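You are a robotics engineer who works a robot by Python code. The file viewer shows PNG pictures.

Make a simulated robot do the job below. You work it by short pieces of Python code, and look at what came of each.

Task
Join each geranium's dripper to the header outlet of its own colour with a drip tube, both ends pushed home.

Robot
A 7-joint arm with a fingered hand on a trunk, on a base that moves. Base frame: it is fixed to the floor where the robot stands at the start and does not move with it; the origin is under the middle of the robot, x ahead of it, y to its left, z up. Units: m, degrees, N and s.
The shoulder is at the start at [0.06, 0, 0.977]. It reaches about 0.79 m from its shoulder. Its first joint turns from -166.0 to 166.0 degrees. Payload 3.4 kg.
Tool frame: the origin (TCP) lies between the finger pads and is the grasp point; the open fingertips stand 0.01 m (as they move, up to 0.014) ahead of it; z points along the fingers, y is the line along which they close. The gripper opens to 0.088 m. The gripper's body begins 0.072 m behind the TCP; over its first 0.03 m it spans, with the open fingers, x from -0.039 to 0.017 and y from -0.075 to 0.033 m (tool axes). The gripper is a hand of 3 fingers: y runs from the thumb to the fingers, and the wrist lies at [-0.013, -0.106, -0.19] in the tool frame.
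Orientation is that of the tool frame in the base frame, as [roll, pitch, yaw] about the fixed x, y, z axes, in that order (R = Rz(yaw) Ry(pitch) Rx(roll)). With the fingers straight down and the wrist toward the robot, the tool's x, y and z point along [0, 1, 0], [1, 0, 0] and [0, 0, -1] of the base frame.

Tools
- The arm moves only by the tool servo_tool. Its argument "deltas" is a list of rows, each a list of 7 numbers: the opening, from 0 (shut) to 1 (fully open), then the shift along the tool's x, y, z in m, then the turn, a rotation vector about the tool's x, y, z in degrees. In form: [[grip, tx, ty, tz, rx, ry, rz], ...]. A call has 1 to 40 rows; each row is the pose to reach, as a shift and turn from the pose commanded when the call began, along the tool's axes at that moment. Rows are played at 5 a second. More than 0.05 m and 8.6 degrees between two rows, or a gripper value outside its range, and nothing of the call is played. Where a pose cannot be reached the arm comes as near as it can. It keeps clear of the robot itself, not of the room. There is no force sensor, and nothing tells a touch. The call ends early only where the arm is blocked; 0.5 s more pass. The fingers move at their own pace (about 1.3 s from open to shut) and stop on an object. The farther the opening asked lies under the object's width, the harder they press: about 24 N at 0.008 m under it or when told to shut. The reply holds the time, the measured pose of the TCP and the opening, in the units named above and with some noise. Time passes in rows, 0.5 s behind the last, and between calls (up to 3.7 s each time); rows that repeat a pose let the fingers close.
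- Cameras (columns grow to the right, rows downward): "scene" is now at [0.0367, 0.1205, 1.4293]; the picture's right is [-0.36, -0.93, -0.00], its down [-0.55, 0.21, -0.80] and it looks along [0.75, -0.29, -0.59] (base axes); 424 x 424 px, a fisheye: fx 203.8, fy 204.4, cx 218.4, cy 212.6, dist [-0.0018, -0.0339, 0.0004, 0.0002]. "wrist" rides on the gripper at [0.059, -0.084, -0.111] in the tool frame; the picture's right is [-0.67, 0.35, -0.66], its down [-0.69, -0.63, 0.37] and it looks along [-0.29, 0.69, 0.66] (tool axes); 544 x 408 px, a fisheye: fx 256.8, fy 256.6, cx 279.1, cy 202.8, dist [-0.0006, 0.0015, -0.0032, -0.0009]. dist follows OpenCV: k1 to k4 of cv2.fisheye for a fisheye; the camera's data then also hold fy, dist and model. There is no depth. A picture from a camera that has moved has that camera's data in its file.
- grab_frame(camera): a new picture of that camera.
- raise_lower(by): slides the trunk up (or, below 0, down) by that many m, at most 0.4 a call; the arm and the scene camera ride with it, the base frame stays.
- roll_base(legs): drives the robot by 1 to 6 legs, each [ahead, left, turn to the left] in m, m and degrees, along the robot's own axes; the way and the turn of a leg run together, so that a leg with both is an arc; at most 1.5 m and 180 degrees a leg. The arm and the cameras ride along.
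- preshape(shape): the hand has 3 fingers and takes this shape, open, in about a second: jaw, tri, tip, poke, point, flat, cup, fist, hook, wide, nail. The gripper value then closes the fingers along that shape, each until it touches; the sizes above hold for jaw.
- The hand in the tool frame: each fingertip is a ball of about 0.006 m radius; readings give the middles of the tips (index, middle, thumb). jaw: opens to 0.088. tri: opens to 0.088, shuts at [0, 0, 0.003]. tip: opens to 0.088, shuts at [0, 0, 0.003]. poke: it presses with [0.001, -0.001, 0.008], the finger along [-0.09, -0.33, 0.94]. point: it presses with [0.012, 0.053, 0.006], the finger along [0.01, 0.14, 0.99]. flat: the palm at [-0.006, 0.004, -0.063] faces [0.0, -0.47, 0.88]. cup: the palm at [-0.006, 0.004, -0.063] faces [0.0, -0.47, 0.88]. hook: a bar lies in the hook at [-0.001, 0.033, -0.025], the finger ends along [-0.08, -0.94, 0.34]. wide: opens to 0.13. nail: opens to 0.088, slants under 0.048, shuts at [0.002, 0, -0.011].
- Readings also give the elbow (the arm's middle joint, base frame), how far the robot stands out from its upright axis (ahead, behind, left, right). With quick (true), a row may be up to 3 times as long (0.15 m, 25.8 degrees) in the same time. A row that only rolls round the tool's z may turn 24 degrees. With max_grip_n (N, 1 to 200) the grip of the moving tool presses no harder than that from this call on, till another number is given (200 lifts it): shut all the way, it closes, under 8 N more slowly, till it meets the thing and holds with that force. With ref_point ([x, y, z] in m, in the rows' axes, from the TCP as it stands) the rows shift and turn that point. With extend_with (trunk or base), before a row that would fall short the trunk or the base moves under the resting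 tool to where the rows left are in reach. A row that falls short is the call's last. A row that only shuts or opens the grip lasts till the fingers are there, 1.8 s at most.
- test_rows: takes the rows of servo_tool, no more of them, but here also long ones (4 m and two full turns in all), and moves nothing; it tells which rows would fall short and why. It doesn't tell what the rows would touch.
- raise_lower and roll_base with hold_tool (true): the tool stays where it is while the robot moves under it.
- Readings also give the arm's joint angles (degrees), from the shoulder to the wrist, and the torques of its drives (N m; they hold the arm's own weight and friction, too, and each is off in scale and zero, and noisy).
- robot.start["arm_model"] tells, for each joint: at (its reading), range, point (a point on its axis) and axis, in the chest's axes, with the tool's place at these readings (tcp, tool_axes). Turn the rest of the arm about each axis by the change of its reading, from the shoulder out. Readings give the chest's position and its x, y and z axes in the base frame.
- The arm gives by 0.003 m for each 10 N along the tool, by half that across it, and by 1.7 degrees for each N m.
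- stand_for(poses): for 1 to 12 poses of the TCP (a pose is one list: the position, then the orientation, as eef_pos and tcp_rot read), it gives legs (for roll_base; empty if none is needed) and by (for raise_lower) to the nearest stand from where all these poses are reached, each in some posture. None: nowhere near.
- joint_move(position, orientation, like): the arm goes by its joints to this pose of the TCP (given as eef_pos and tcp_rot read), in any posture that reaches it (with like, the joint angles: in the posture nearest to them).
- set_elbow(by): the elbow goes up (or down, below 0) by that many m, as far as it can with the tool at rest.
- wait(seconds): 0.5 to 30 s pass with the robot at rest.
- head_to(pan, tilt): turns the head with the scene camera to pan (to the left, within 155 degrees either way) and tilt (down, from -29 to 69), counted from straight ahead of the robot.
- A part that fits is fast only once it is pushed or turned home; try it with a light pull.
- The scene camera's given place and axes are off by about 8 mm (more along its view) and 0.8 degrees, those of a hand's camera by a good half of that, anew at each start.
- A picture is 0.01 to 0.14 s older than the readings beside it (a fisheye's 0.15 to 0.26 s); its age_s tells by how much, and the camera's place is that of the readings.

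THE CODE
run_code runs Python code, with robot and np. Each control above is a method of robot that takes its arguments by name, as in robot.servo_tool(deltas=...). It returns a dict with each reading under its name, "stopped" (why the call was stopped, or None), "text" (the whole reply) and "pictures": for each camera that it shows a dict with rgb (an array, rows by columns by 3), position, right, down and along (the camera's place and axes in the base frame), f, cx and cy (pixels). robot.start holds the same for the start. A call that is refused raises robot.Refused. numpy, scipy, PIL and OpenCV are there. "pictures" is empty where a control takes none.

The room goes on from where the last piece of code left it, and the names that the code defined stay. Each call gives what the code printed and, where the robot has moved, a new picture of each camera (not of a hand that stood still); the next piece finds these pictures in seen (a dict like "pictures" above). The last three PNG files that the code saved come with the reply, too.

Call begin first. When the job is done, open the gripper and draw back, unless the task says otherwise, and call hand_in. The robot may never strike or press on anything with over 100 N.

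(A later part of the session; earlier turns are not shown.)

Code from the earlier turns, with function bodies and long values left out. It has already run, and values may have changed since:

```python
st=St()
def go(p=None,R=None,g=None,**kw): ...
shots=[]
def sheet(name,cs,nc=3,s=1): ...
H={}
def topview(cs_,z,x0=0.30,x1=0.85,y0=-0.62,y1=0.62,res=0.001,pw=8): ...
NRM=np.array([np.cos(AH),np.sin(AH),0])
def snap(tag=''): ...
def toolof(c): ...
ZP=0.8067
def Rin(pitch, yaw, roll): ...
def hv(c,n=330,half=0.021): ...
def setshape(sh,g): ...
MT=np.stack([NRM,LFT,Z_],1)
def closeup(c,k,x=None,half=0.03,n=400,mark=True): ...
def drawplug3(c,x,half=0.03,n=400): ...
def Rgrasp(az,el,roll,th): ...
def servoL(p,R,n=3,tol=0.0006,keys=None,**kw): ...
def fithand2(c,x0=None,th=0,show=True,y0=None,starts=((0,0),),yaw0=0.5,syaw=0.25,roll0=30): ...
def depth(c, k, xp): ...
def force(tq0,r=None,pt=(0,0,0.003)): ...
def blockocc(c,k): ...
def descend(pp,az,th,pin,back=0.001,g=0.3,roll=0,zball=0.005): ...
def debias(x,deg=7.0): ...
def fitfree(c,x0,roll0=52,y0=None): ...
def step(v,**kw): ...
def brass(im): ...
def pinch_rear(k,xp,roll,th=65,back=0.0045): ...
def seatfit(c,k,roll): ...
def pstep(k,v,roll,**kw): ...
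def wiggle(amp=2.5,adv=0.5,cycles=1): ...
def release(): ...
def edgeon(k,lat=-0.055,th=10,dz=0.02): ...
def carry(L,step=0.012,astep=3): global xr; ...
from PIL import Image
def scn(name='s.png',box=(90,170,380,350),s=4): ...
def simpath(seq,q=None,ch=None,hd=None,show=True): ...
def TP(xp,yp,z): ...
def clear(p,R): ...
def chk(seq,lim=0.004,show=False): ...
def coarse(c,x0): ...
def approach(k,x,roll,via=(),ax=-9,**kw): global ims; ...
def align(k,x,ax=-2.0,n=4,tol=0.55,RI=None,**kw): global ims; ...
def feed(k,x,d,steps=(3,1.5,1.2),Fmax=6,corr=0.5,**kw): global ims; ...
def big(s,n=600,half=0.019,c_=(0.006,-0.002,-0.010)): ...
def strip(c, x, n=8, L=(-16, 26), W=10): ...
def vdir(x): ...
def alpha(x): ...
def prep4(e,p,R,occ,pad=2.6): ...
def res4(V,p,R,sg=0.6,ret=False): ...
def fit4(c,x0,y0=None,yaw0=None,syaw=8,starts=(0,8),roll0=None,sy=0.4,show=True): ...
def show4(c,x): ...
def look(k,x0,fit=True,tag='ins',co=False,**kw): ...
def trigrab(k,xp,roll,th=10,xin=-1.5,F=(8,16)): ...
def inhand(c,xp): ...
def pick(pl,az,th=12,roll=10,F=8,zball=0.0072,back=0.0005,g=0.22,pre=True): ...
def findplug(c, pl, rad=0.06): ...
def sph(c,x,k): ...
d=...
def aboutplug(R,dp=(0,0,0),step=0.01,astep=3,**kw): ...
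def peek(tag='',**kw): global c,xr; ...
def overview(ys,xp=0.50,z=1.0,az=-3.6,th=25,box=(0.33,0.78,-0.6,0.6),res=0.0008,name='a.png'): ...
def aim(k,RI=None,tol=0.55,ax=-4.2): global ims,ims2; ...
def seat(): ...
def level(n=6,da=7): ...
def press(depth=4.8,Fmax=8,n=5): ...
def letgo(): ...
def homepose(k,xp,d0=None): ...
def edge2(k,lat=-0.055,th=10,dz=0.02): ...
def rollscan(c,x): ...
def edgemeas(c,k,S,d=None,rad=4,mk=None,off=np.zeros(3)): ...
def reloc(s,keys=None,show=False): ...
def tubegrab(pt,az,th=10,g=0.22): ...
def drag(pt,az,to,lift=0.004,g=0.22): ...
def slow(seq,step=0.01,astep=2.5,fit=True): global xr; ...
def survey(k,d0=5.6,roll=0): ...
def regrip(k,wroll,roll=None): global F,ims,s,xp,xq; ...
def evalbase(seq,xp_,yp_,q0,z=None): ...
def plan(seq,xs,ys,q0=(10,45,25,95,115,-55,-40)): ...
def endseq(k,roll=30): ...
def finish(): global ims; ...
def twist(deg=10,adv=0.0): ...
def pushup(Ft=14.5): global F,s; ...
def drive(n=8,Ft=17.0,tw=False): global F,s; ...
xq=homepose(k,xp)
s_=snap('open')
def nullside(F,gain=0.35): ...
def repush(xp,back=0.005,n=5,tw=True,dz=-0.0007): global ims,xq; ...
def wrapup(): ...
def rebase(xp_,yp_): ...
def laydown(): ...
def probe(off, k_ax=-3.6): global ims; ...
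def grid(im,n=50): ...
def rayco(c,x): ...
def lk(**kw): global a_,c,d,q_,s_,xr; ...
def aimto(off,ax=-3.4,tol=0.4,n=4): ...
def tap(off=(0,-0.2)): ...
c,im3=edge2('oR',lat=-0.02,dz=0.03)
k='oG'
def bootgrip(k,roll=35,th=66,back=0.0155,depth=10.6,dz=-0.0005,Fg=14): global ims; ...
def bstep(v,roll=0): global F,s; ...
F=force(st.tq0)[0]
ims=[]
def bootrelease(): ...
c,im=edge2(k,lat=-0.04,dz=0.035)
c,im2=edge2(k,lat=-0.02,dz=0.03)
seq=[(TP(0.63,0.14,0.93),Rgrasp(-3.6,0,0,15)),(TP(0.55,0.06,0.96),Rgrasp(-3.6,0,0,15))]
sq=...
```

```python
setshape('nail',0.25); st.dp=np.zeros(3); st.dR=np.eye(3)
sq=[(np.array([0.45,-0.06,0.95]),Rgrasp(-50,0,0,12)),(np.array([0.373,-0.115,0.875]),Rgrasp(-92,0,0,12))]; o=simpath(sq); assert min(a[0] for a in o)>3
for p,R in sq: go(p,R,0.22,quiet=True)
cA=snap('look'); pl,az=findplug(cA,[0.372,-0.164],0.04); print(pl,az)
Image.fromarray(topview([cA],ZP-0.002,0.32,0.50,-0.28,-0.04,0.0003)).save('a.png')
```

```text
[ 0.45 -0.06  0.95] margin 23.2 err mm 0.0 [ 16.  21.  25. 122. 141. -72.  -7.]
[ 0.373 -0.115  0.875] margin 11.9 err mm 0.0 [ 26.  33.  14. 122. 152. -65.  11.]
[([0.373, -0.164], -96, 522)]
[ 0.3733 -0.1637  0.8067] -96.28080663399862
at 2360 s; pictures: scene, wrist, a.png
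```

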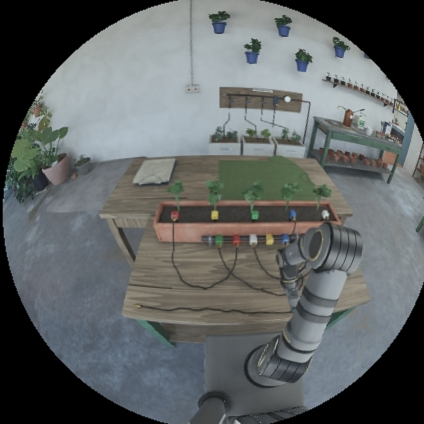

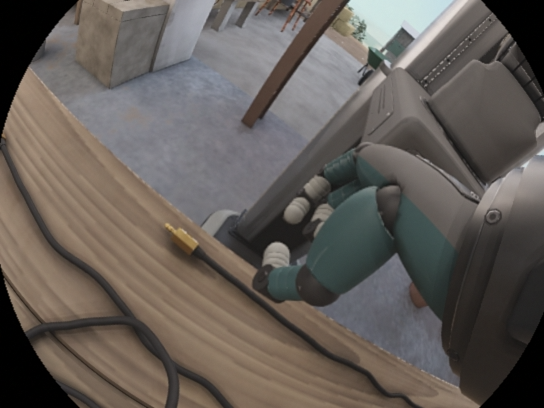

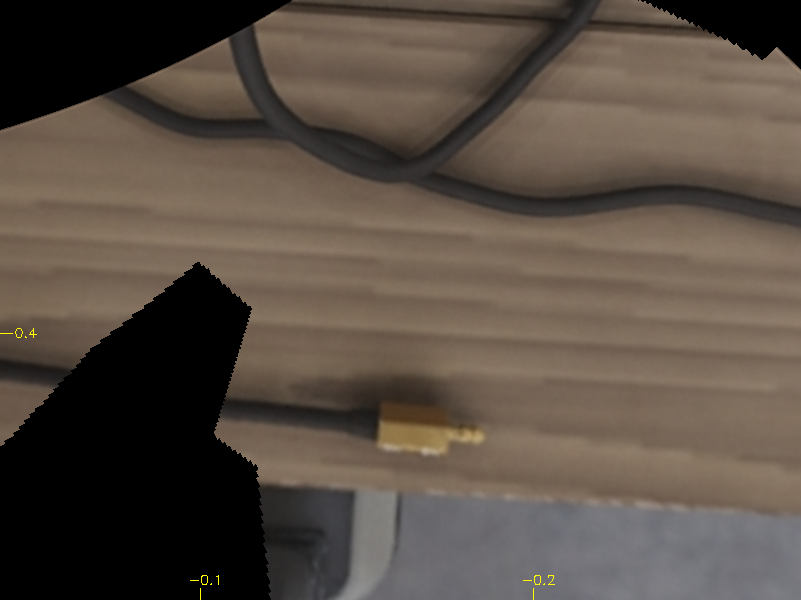

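```python
o=simpath([(np.r_[pl[:2],0.82],Rgrasp(az,0,10,12)),(np.r_[pl[:2],0.795],Rgrasp(az,0,10,12))]); assert min(a[0] for a in o)>2
xr,azp=pick(pl,az,th=12,back=0.002,zball=0.0066,g=0.21); st.roll0=rollscan(shots[-1],xr); xr[5]=60; xr=fit4(shots[-1],xr,yaw0=0,syaw=4,roll0=60)
Image.fromarray(show4(shots[-1],xr)).save('b.png')
```

```text
[ 0.373 -0.164  0.82 ] margin 14.4 err mm 0.0 [ 31.  40.   8. 121. 147. -48.  12.]
[ 0.373 -0.164  0.795] margin 18.6 err mm 0.0 [ 30.  45.   7. 119. 145. -45.  14.]
plug [ 372.8 -163.8  806.7  -95.8]
  servo err [1.3 0.7 1.5] [-0.2  -0.01 -0.23] read [3.4 2.4 1.3]
  servo err [-0.9  1.4  0.2] [-0.31  0.   -0.29] read [0.  2.4 0.2]
down w 0.0199 tool [[1.8, 14.2, -11.3], [-7.5, -3.4, -38.7], [1.0, -17.1, -11.6]] wz [6.1, 33.7, 11.6]
   lag [-0.3  0.3  2.2] F [ 1.   0.9 -5.2]
grip w 0.0079 tool [[4.1, 8.3, -11.1], [-7.5, -2.1, -49.2], [3.1, -12.2, -11.2]] wz [7.0, 43.1, 10.4]
lift w 0.007 tool [[3.2, 9.7, -9.7], [-6.1, -2.1, -45.6], [1.8, -11.5, -11.9]] wz [7.5, 42.2, 13.0]
lift w 0.007 tool [[3.2, 9.7, -9.7], [-6.1, -2.1, -45.6], [1.8, -11.5, -11.9]] wz [26.3, 61.1, 31.9]
  1004 lift c [ 3.5 -0.9 -6.2] pitch,yaw,roll [ 7.3 -1.4 58.2] alpha 16.6 cost 83.3
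rollscan [ 80.2  94.8 111.5 111.7  98.3  88.7]
  1004 lift c [ 3.  -1.  -5.8] pitch,yaw,roll [ 8.5 -2.5 63.3] alpha 16.5 cost 72.4
at 2372 s; pictures: scene, wrist, a.png, b.png
```

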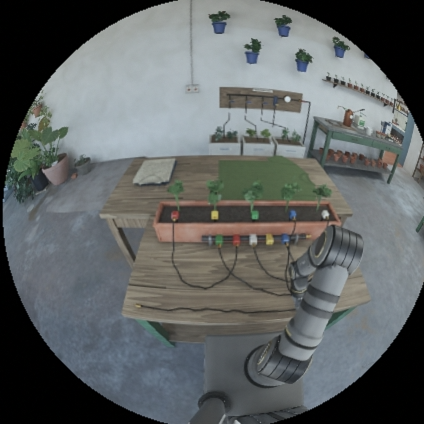

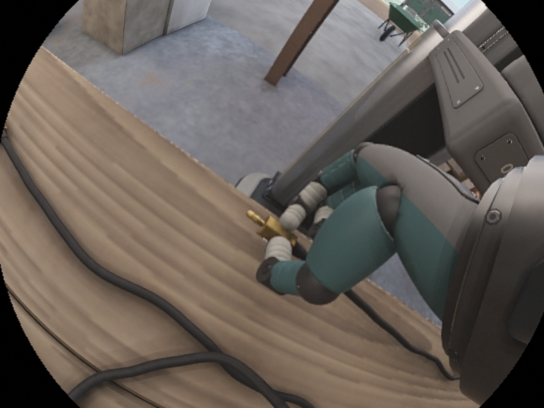

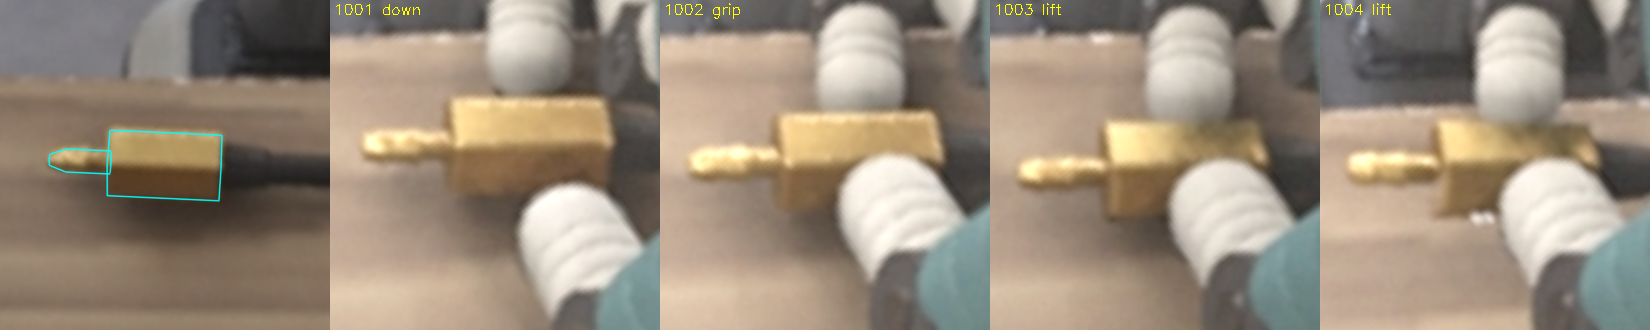

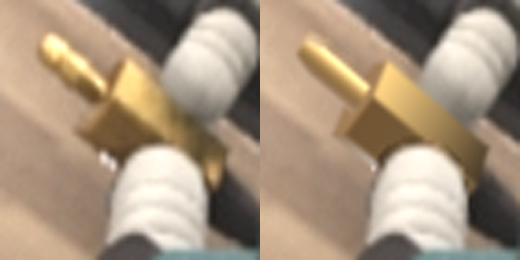

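```python
ims=[]; k='oY'; st.yaw0=0; st.tq0=None; st.roll0=61; print(st.p@MT)
sq=[(TP(0.415,-0.115,0.835),Rgrasp(-75,0,10,11)),(TP(0.46,-0.055,0.85),Rgrasp(-45,0,10,11)),(TP(0.53,-0.03,0.85),Rgrasp(-20,0,10,10)),(TP(0.61,-0.045,0.843),Rgrasp(-6,0,8,9)),(TP(0.671,-0.057,0.841),Rgrasp(-3.6,0,7,8))]
o=simpath(sq,show=False); assert min(a[0] for a in o)>2
slow(sq)
sheet('a.png',ims,5); Image.fromarray(show4(shots[-1],xr)).save('b.png')
print([(c_['tips'][[0,2],1]*1e3).round(1).tolist() for c_ in shots[-7:]]); scn(box=(110,190,380,340))
```

```text
[ 0.3861 -0.138   0.8161]
  1005 carry c [ 4.1 -1.8 -7. ] pitch,yaw,roll [ 5.4 -1.  59.7] alpha 17.8 cost 67.7
    w 0.0079 az,el [-71.   6.]
  1006 carry c [ 4.2 -1.9 -7. ] pitch,yaw,roll [ 7.2  1.2 59.5] alpha 14.9 cost 61.6
    w 0.0079 az,el [-43.   4.]
  1007 carry c [ 4.3 -1.9 -7.1] pitch,yaw,roll [ 4.1  0.1 59.4] alpha 18.0 cost 102.3
    w 0.0079 az,el [-18.   6.]
  1008 carry c [ 4.8 -2.2 -7.8] pitch,yaw,roll [-15.   -5.6  54.2] alpha 36.1 cost 81.7
    w 0.0079 az,el [ 0. 25.]
  1009 carry c [ 3.9 -1.7 -6.3] pitch,yaw,roll [-9.   0.2 60.5] alpha 27.8 cost 71.4
    w 0.0058 az,el [-2. 17.]
[[9.7, -11.5], [9.7, -11.5], [7.8, -11.8], [7.8, -11.8], [7.8, -11.9], [7.8, -11.9], [8.1, -11.6]]
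at 2391 s; pictures: scene, wrist, a.png, b.png, s.png
```

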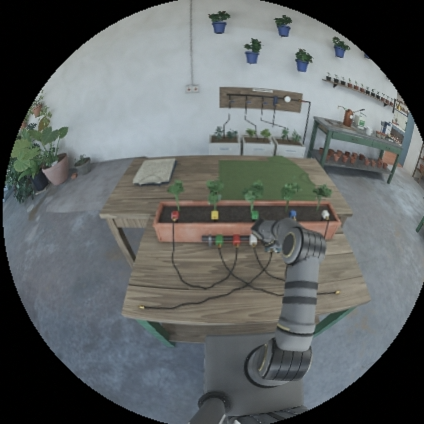

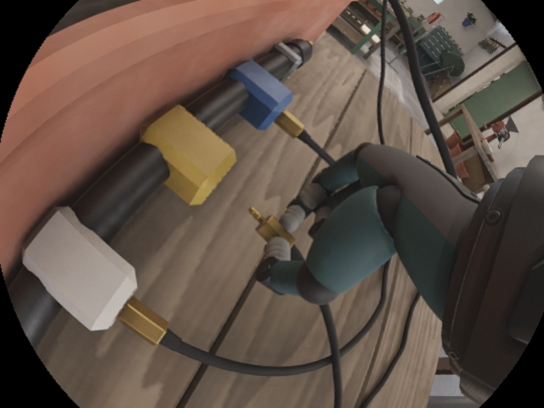

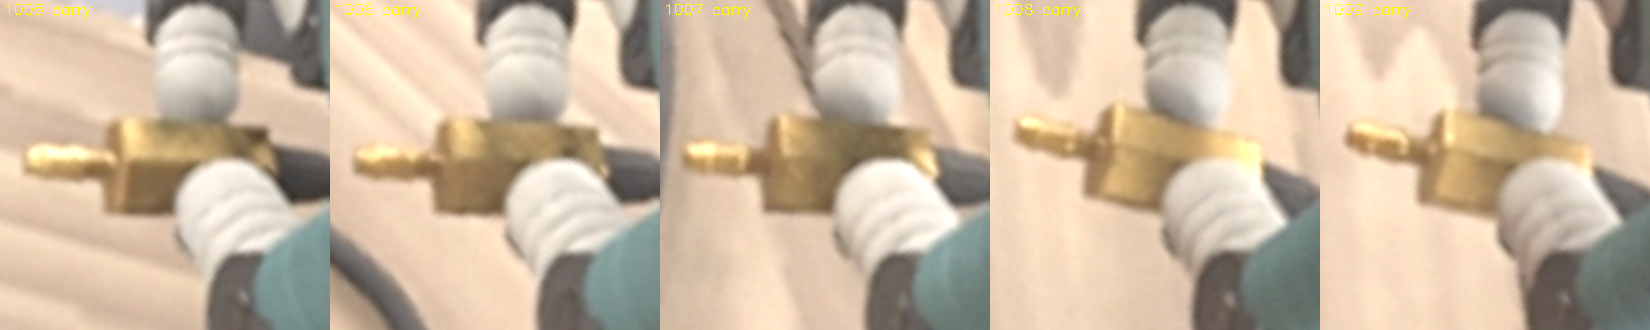

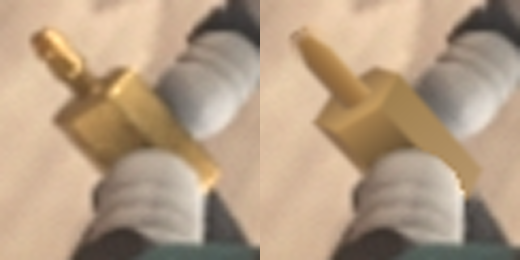

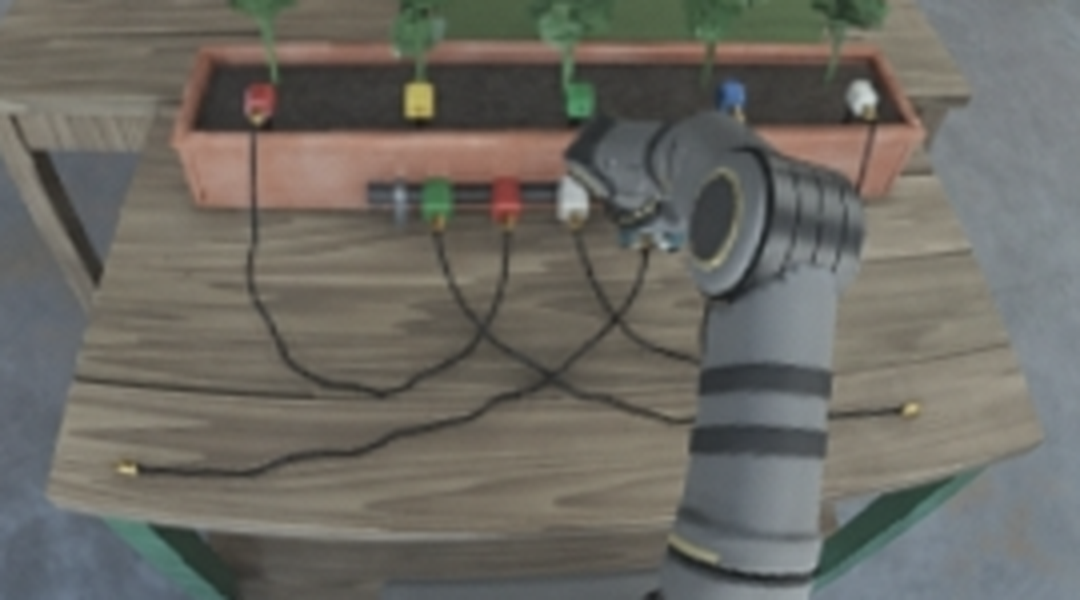

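```python
for th in (8,4,2,0,-3):
    RI=Rgrasp(-3.6,0,8,th); print(th,clear(H[k]+0.006*NRM-RI@(np.array([3,-1.8,-7])/1e3+0.021*Rin(th,0,0)[:,0]),RI))
st.y0=-1.9; st.yaw0=0; st.roll0=60; RI=Rgrasp(-3.6,0,8,2)
ims=[];ims2=[]; aboutplug(RI,step=0.006,astep=1.5); st.tq0=st.last['joint torques']
lk(co=True); step(np.array([-9,0,0])-s_); lk(co=True)
off=np.array([-0.1,-0.3]); ok=aimto(off,ax=-4.0,n=4); print(ok)
sheet('a.png',ims,5); sheet('b.png',ims2[-3:],3)
```

```text
8 (np.float64(0.005281606760011676), 'cam/dG')
4 (np.float64(-0.0022622888452159366), 'cam/dG')
2 (np.float64(-0.0059512034255039085), 'cam/dG')
0 (np.float64(-0.009578746926830344), 'cam/dG')
-3 (np.float64(-0.014895345296600509), 'cam/dG')
  1010 ins c [ 3.8 -1.9 -6.4] pitch,yaw,roll [ 2.9  5.5 59.8] alpha 15.5 cost 65.3
   ball [-23.7   0.1  -1.6] app,ray,perp [-23.4   1.3   1. ] az,el [-5. -2.] hand [-46.2   0.9  -7.8] w 0.0062 F [-0.4  0.4  1.2]
  1011 ins c [ 3.8 -1.9 -6.4] pitch,yaw,roll [ 3.   5.6 59.1] alpha 15.4 cost 68.7
   ball [-8.7 -0.2  0.8] app,ray,perp [-8.8 -0.6 -0.6] az,el [-5. -1.] hand [-31.2   0.6  -5.4] w 0.0062 F [-0.5  0.5  1.7]
  1012 ins c [ 3.8 -1.9 -6.4] pitch,yaw,roll [ 2.   4.9 59.1] alpha 16.6 cost 65.0
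   ball [-5.3  0.2  0.2] app,ray,perp [-5.3 -0.2  0. ] az,el [-5. -0.] hand [-27.7   0.8  -6.4] w 0.0062 F [-0.4  0.4  1.9]
  1013 ins c [ 3.8 -1.9 -6.4] pitch,yaw,roll [ 3.1  5.9 59.9] alpha 15.1 cost 67.3
   ball [-5.1  0.2 -0.6] app,ray,perp [-5.   0.4  0.5] az,el [-6. -2.] hand [-27.6   1.1  -6.7] w 0.0062 F [-0.3  0.3  1.5]
True
at 2397 s; pictures: scene, wrist, a.png, b.png
```

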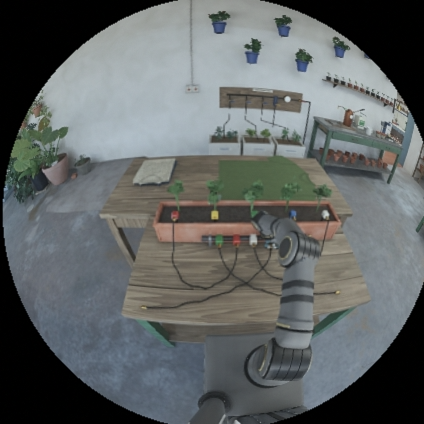

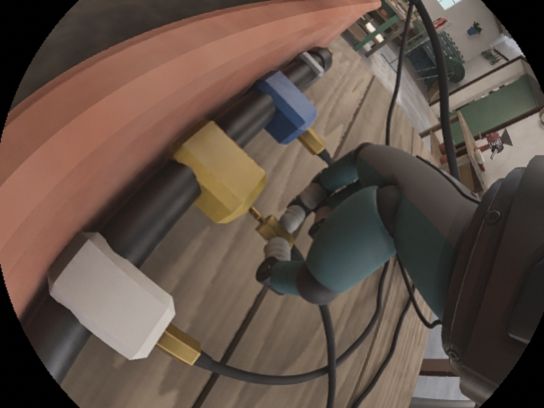

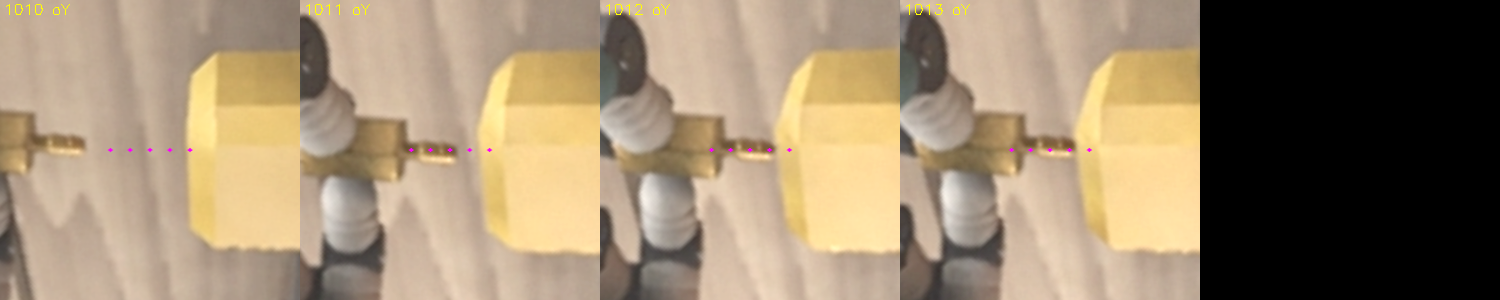

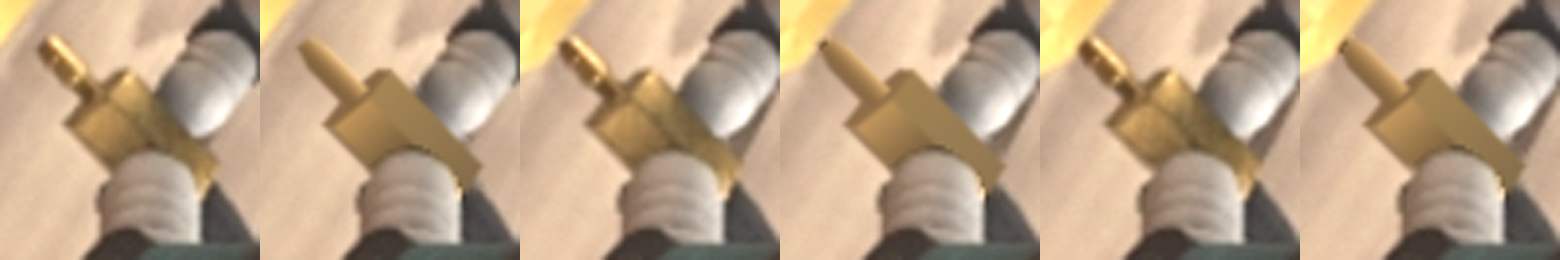

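```python
print(clear(*toolof(shots[-1])))
step([-10,0,0]); aboutplug(Rgrasp(-3.6,0,8,9),step=0.006,astep=1.5); lk(co=True)
sheet('a.png',[hv(shots[i],n=500,half=0.019) for i in (1007,1008,1009,1010,1013,1014)],3); sheet('b.png',ims2[-1:],1)
```

```text
(np.float64(0.004220922774645048), 'cam/dG')
  1014 ins c [ 3.9 -1.9 -6.3] pitch,yaw,roll [ 5.8  6.5 61. ] alpha 12.7 cost 60.7
   ball [-13.7  -1.2   1.2] app,ray,perp [-13.8  -0.4  -1.6] az,el [-7.  2.] hand [-35.4   0.2  -6.5] w 0.0062 F [-0.2  0.1 -0.1]
at 2400 s; pictures: scene, wrist, a.png, b.png
```

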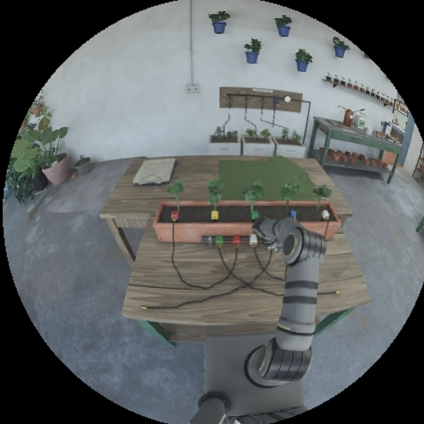

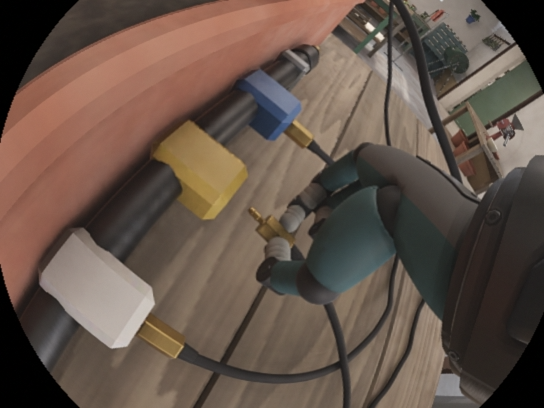

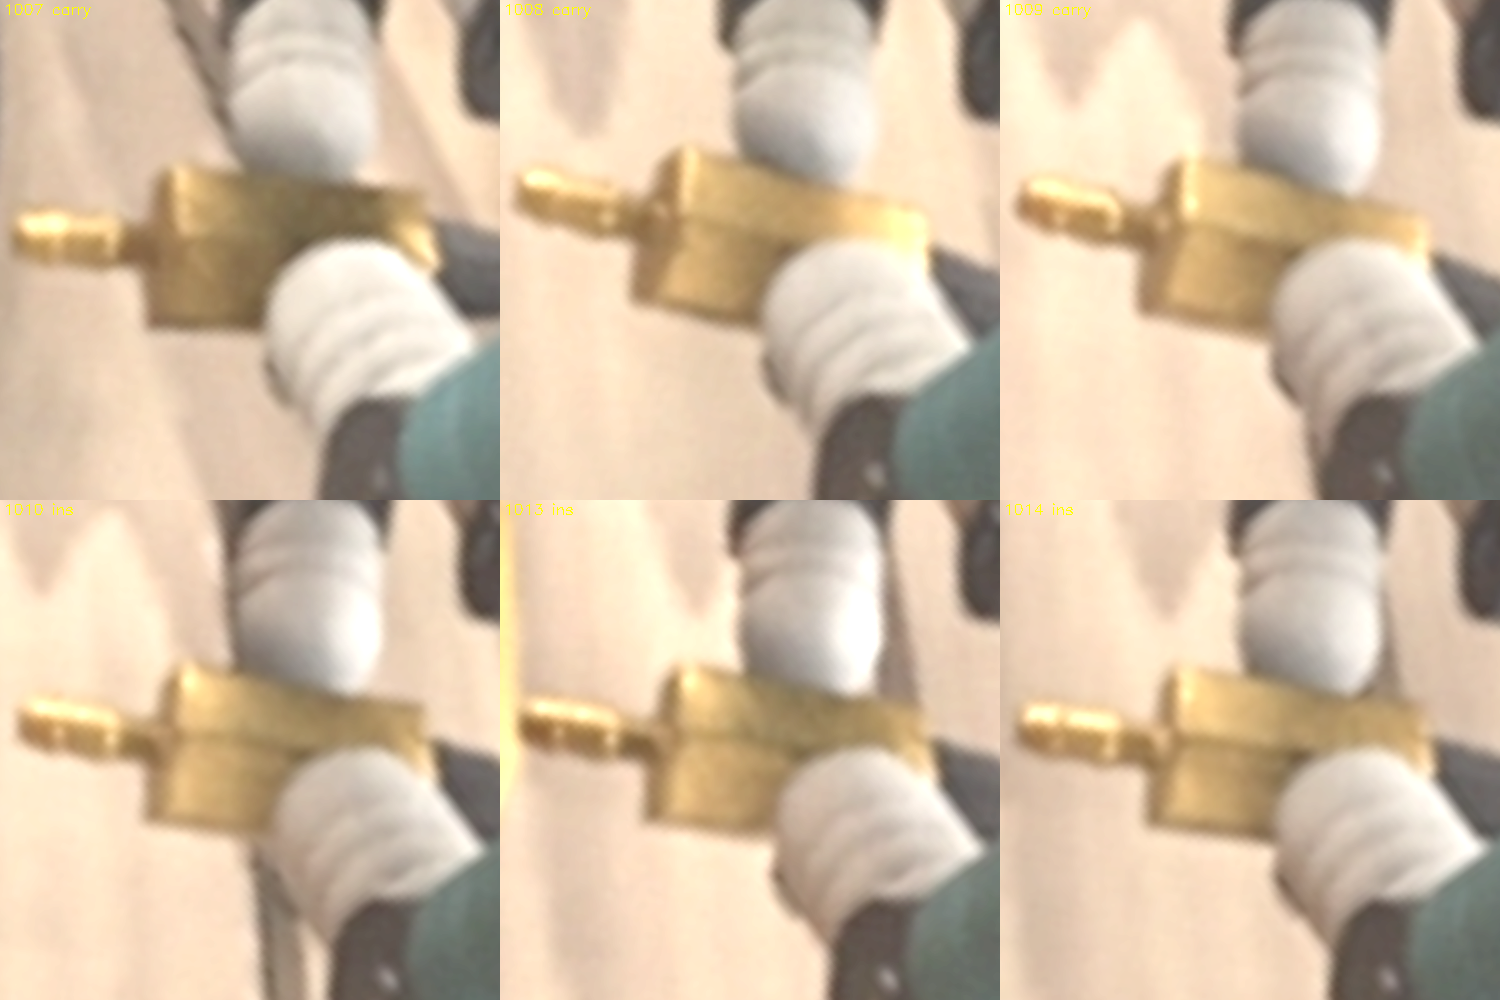

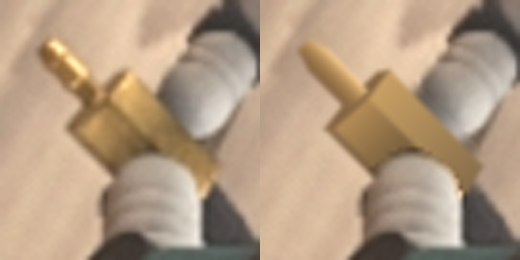

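```python
RI=Rgrasp(1.0,0,8,7.5); print(clear(H[k]+0.006*NRM-RI@(np.array([2,-1.8,-7])/1e3+0.021*Rin(4,5,0)[:,0]),RI))
st.yaw0=5; ims=[];ims2=[]; aboutplug(RI,step=0.006,astep=1.5); st.tq0=st.last['joint torques']
lk(); off=np.array([-0.1,-0.2]); ok=aimto(off,ax=-4.0,n=5); print(ok)
if ok: ok=tap(off); print(ok)
sheet('a.png',ims,5); sheet('b.png',ims2[-3:],3)
```

```text
(np.float64(0.005131978462219539), 'index/header')
  1015 ins c [ 3.8 -1.9 -6.3] pitch,yaw,roll [ 4.3  5.5 60.1] alpha 14.4 cost 74.7
   ball [-13.9   1.3   1.5] app,ray,perp [-14.1  -2.    0.3] az,el [-2.  2.] hand [-35.7   0.6  -6.2] w 0.0062 F [ 0.6 -0.3 -1.3]
  1016 ins c [ 3.8 -1.9 -6.2] pitch,yaw,roll [ 4.9  5.1 59.2] alpha 14.2 cost 67.5
   ball [-5.   0.2 -0.8] app,ray,perp [-5.   0.6  0.6] az,el [-1.  2.] hand [-26.9  -0.6  -8.3] w 0.0062 F [ 0.3 -0.1 -0.1]
  1017 ins c [ 3.8 -1.9 -6.2] pitch,yaw,roll [ 4.5  4.7 58.6] alpha 14.8 cost 65.7
   ball [-5.   0.4 -0.5] app,ray,perp [-5.   0.2  0.6] az,el [-1.  2.] hand [-26.9  -0.6  -8.2] w 0.0062 F [ 0.4 -0.2 -0.6]
  1018 ins c [ 3.8 -1.9 -6.2] pitch,yaw,roll [ 5.1  6.  58.7] alpha 13.5 cost 67.0
   ball [-3.9 -0.5  0.1] app,ray,perp [-3.8  0.2 -0.5] az,el [-2.  2.] hand [-25.7  -1.1  -7.3] w 0.0062 F [ 0.3 -0.1 -0.4]
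  1019 ins c [ 3.8 -1.9 -6.2] pitch,yaw,roll [ 4.9  6.2 61.1] alpha 13.5 cost 66.9
   ball [-3.8 -0.6  0.2] app,ray,perp [-3.8  0.2 -0.6] az,el [-2.  2.] hand [-25.7  -1.1  -7.3] w 0.0062 F [ 0.4 -0.3 -0.6]
  1020 ins c [ 3.8 -1.9 -6.2] pitch,yaw,roll [ 5.   5.3 59. ] alpha 14.0 cost 68.8
   ball [-4.7  0.1 -0.2] app,ray,perp [-4.7  0.1  0.2] az,el [-1.  2.] hand [-26.6  -0.7  -7.6] w 0.0062 F [ 0.6 -0.3 -0.8]
True
  1021 ins c [ 3.8 -1.9 -6.3] pitch,yaw,roll [ 3.9  5.2 60.4] alpha 14.9 cost 53.2
   ball [-2.5  0.5  0.1] app,ray,perp [-2.5 -0.4  0.4] az,el [-1.  3.] hand [-24.3  -0.2  -7.8] w 0.0062 F [-0.1 -0.   0.4]
  1022 ins c [ 3.8 -1.9 -6.2] pitch,yaw,roll [ 4.   5.8 61.4] alpha 14.5 cost 62.7
   ball [-1.4 -0.3  0.5] app,ray,perp [-1.4 -0.2 -0.5] az,el [-2.  3.] hand [-23.3  -0.8  -7.3] w 0.0062 F [-0.1  0.1  0.4]
  1023 ins c [ 3.6 -1.9 -6.3] pitch,yaw,roll [ 2.3  3.6 61.3] alpha 17.3 cost 55.7
   ball [-0.6  0.6  0.8] app,ray,perp [-0.7 -1.   0.1] az,el [0. 5.] hand [-22.2  -0.5  -7.6] w 0.0062 F [0.9 0.1 0.3]
  1024 ins c [ 3.4 -1.9 -7. ] pitch,yaw,roll [ 3.9  5.9 64.6] alpha 14.7 cost 70.7
   ball [0.3 0.5 0.5] app,ray,perp [ 0.3 -0.7  0.2] az,el [-2.  3.] hand [-21.1   0.1  -8. ] w 0.0063 F [ 1.9 -0.2  0.1]
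True
at 2411 s; pictures: scene, wrist, a.png, b.png
```

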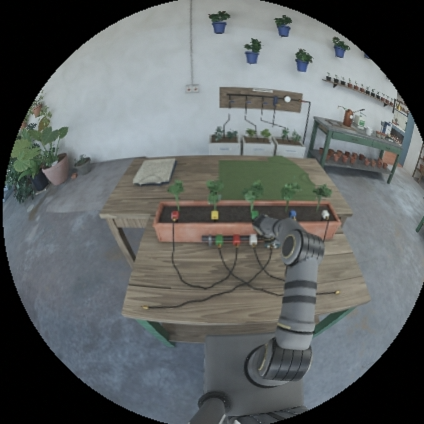

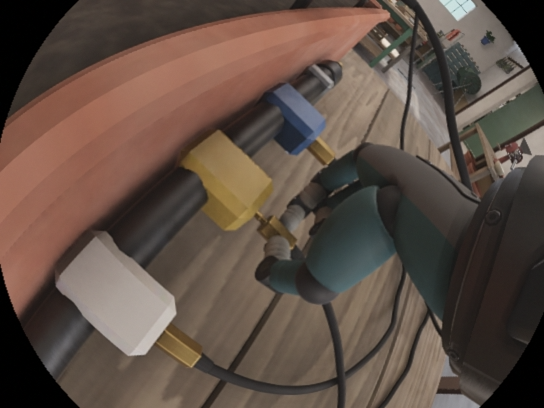

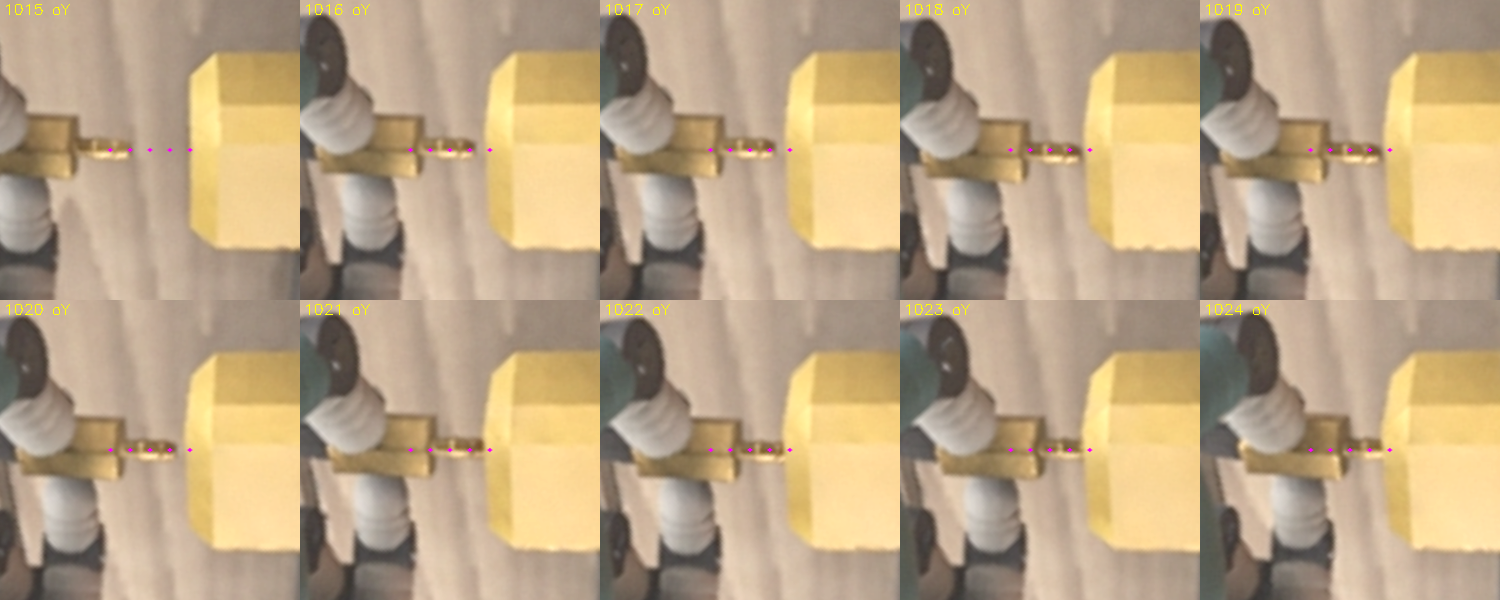

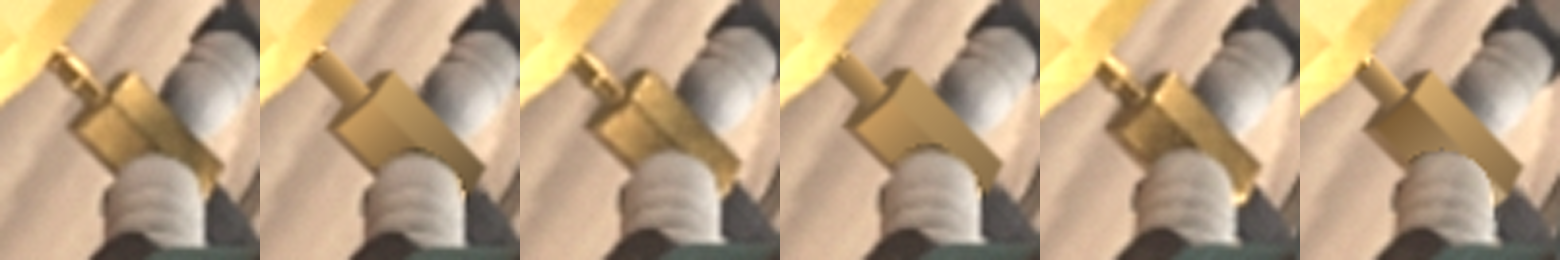

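```python
ims=[];ims2=[]; st.Fg=8
ok=press(depth=5.0,Fmax=9,n=8); print(ok,d,clear(*toolof(shots[-1])))
sheet('a.png',ims,5)
```

```text
1025 ins c [ 3.2 -1.9 -6.8] pitch,yaw,roll [ 3.2  3.8 62.9] alpha 16.7 cost 79.4
   ball [0.4 0.5 0.1] app,ray,perp [ 0.4 -0.4  0.4] az,el [0. 4.] hand [-20.7  -0.5  -8.5] w 0.0061 F [ 2.9 -0.3  0.3]
  1026 ins c [ 3.7 -1.9 -7.5] pitch,yaw,roll [ 3.9 -2.9 63. ] alpha 20.3 cost 77.1
   ball [1.7 0.7 1.2] app,ray,perp [ 1.5 -1.4 -0. ] az,el [7. 4.] hand [-19.8  -2.4  -8.2] w 0.0048 F [5.3 2.5 1.2]
  1027 ins c [ 2.2 -1.9 -7.7] pitch,yaw,roll [-8.1 -8.  57.3] alpha 33.4 cost 72.7
   ball [1.  3.8 5.9] app,ray,perp [ 0.1 -7.   0.1] az,el [10. 17.] hand [-18.   -0.3  -7.6] w 0.0049 F [3.2 0.5 0.4]
  1028 ins c [ 2.7 -1.9 -7.5] pitch,yaw,roll [-8.7 -8.2 54.5] alpha 33.7 cost 57.8
   ball [1.7 3.9 6.2] app,ray,perp [ 0.8 -7.4  0. ] az,el [10. 17.] hand [-17.8  -0.3  -7.3] w 0.0056 F [5.5 0.6 0.9]
  1029 ins c [ 2.3 -1.9 -7.3] pitch,yaw,roll [-5.5 -7.7 57.8] alpha 31.1 cost 69.0
   ball [2.4 3.6 6.1] app,ray,perp [ 1.5 -7.1 -0.1] az,el [10. 14.] hand [-17.   -0.6  -6.2] w 0.0056 F [6.9 1.  0.9]
  1030 ins c [ 2.2 -1.9 -7.6] pitch,yaw,roll [-7.9 -8.4 55.9] alpha 33.4 cost 73.8
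   ball [2.5 4.3 7.4] app,ray,perp [ 1.4 -8.5 -0.2] az,el [11. 16.] hand [-16.6   0.1  -6. ] w 0.0051 F [7.5 2.8 0.4]
  1031 ins c [ 1.5 -1.9 -8.2] pitch,yaw,roll [-11.7 -11.9  55. ] alpha 38.9 cost 71.5
   ball [2.  5.6 9.6] app,ray,perp [  0.4 -11.1  -0.4] az,el [14. 20.] hand [-15.8   0.5  -5.4] w 0.0051 F [8.8 3.6 1.6]
  1032 ins c [ 1.2 -1.9 -8.4] pitch,yaw,roll [-12.  -12.6  55.2] alpha 39.7 cost 86.5
   ball [ 2.   5.8 10. ] app,ray,perp [  0.3 -11.6  -0.4] az,el [15. 20.] hand [-15.3   0.6  -5.2] w 0.005 F [9.6 3.9 2.4]
True [ 3.8242  6.3141 10.7411] (np.float64(0.007097209936599853), 'index/header')
at 2420 s; pictures: scene, wrist, a.png
```

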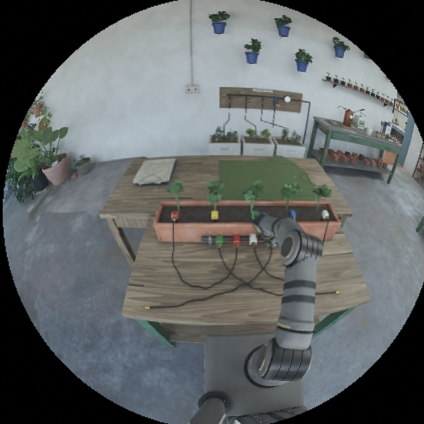

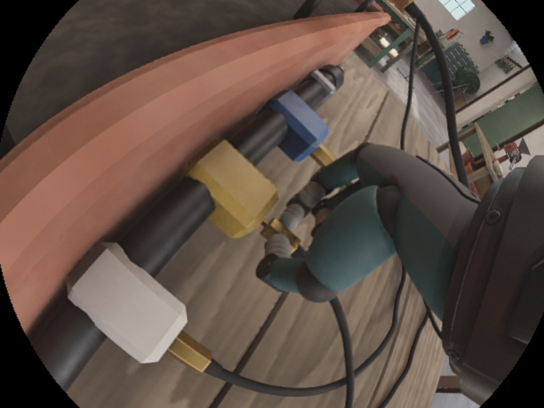

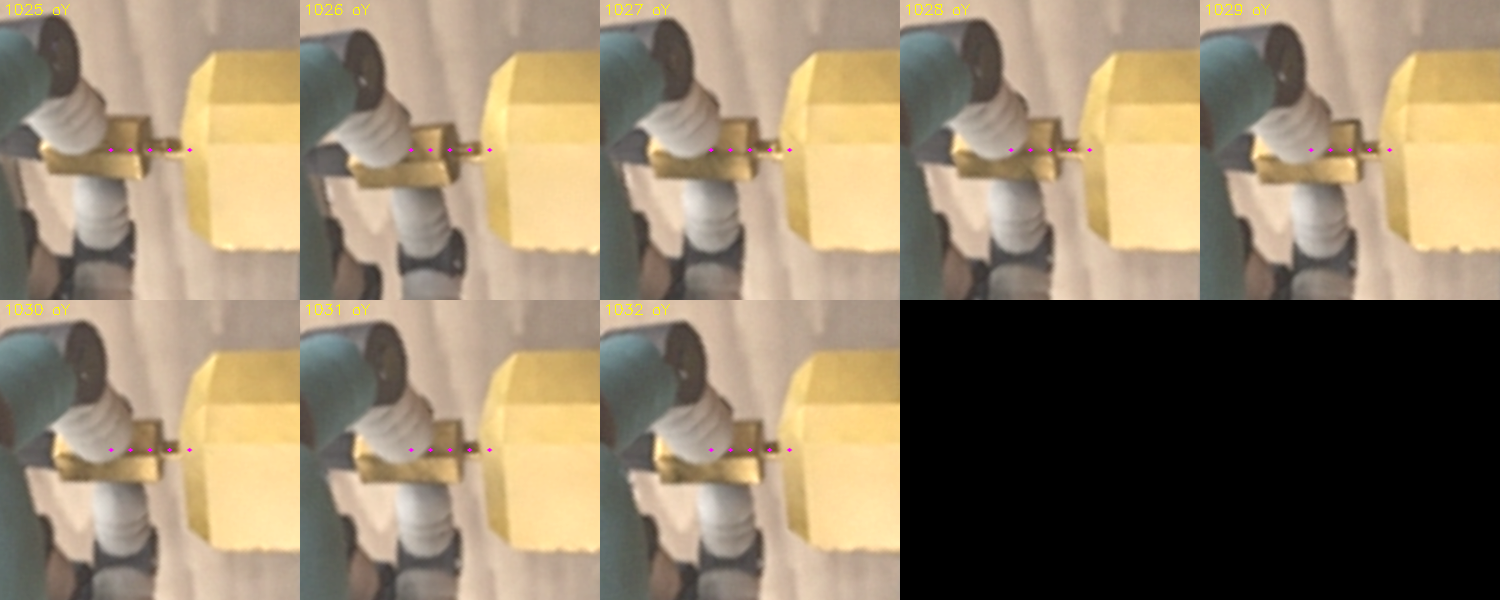

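```python
ims=[]; st.y0=None
step([-1,-2.0,-1.3]); st.last=robot.wait(seconds=0.5); print(force(st.tq0)[0].round(1))
letgo(); xp,sv=survey(k,5.3,6); Image.fromarray(np.hstack([drawplug3(s,xp) for s in sv]+[closeup(s,k,n=400) for s in sv])).save('b.png')
```

```text
[7.2 2.8 0.3]
plug [ 696.4 -100.9  850.6   -6.8    2.8    9.6]
  tip-hole [5.7 0.1 1.6] rel az -3.2
at 2428 s; pictures: scene, wrist, b.png
```

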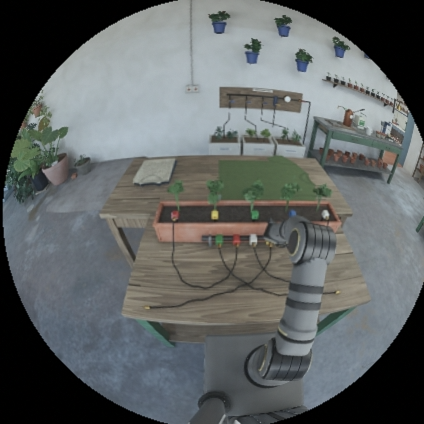

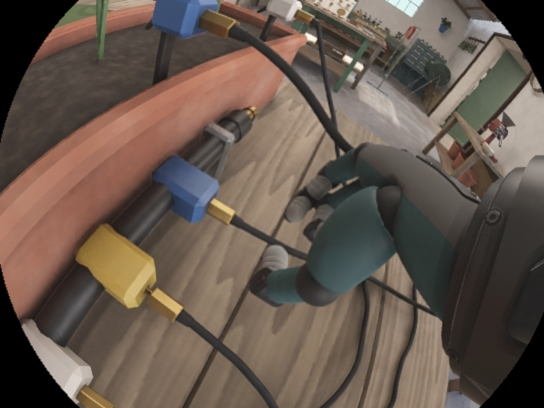

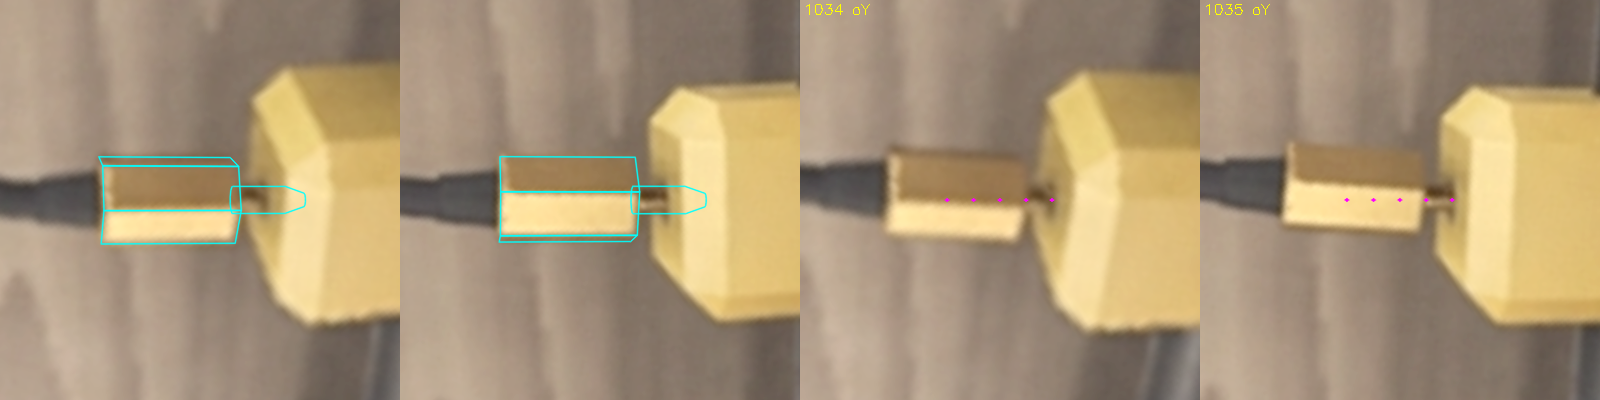

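```python
ok=repush(xp,back=0.0045,n=4,dz=-0.0004); print(ok); sheet('a.png',ims,5)
```

```text
roll 39.62811737508771
  servo err [ 1.2  1.1 -0.6] [-0.31 -0.1  -0.01]
  servo err [ 0.2 -0.7  1.1] [ 0.21 -0.08  0.03]
  servo err [ 0.   0.5 -0.4] [ 0.22 -0.03  0.02]
grip w 0.0102 tool [[1.3, 10.4, 3.4], [-7.4, -2.2, -48.7], [0.2, -10.6, 1.7]] wz [42.1, 61.0, 55.4]
grip w 0.0086 tool [[1.2, 9.5, 3.5], [-7.2, -1.8, -49.3], [-0.2, -8.6, 1.6]] wz [42.7, 61.2, 54.0]
F [ 2.5  0.6 -1.4]
1041 [2.0, -0.0, -0.0] depth,yaw [ 6.6 -4.8] moved [ 0.3 -0.6 -0. ] F [ 5.1 -0.3 -1.9] [[1.0, 8.8, 2.9], [-0.2, -8.6, 1.6]]
1042 [2.0, 0.24, 0.6] depth,yaw [ 6.6 -5. ] moved [ 0.7 -0.5 -0.1] F [ 8.6  0.3 -2.4] [[1.0, 8.8, 2.9], [-0.2, -8.6, 1.6]]
1043 [2.0, 0.19, 0.6] depth,yaw [ 6.8 -5.2] moved [ 1.4 -0.2  0.4] F [12.2  1.1 -0.3] [[1.0, 8.8, 2.9], [-1.2, -9.0, 1.5]]
1044 [1.5, 0.07, -0.0] depth,yaw [ 6.5 -4.7] moved [ 1.9 -0.6  0.2] F [14.   0.7 -1.5] [[1.0, 8.8, 2.9], [-2.1, -8.8, 0.8]]
1045 [1.5, 0.22, 0.45] depth,yaw [ 6.8 -5.1] moved [ 2.3 -0.4  0.6] F [16.1  1.6 -0.8] [[1.0, 8.8, 2.9], [-2.1, -8.8, 0.8]]
1046 [0, 0, 0] depth,yaw [ 8.9 -3.9] moved [ 3.3 -0.5  0.9] F [15.5  1.2 -0.8] [[1.0, 8.8, 2.9], [-0.4, -9.6, 2.4]]
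1047 [0, 0, 0] depth,yaw [12.6 -4.3] moved [ 6.1 -0.5  1.4] F [10.5  0.3 -0.5] [[1.0, 8.8, 2.9], [-0.9, -9.1, 2.6]]
1048 [0, 0, 0] depth,yaw [13.  -4.9] moved [ 6.9 -0.4  1. ] F [12.3  0.3 -1. ] [[1.0, 8.8, 2.9], [-0.9, -9.1, 2.6]]
1049 [0, 0, 0] depth,yaw [14.3 -3.4] moved [ 8.1 -0.6  1.7] F [14.6  1.5 -2.3] [[1.0, 8.8, 2.9], [-0.9, -9.1, 2.6]]
False
at 2460 s; pictures: scene, wrist, a.png
```

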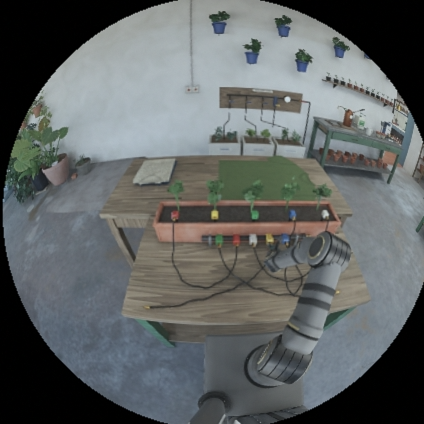

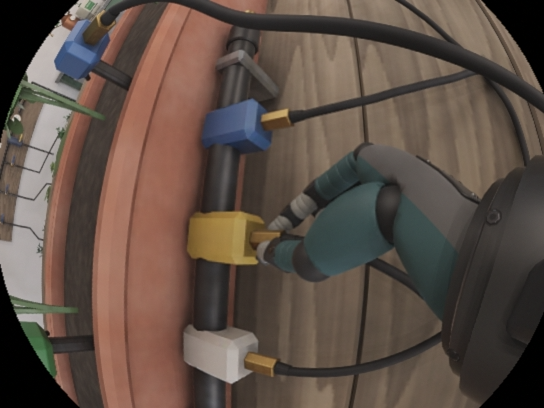

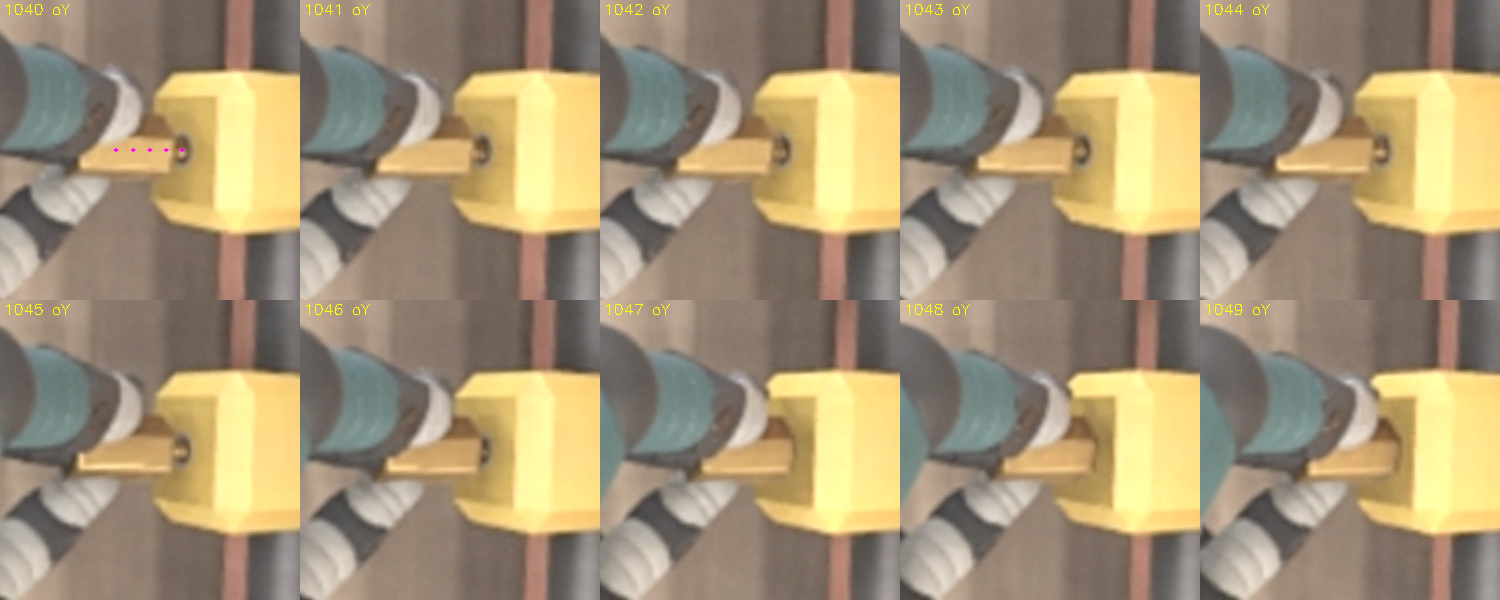

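```python
ims=[]; wiggle(2.0,1.0); F,s=pstep(k,[0,0,0],xq[5])
release(); go(H[k]-0.06*NRM+[0,0,0.06],Rgrasp(-3.6,0,0,30),quiet=True)
c,im=edge2(k,lat=-0.02,dz=0.03); c,im2=edge2('oW',lat=-0.02,dz=0.03); Image.fromarray(np.hstack([im,im2,im3])).save('b.png')
```

```text
1050 [0, 0, 0] depth,yaw [14.3 -3.3] moved [ 8.4 -0.7  1.6] F [15.6  0.9 -2.6] [[0.7, 9.2, 1.8], [-0.9, -9.1, 2.6]]
cam ax mm 0.0 dist 0.163
cam ax mm -1.6 dist 0.164
at 2472 s; pictures: scene, wrist, b.png
```

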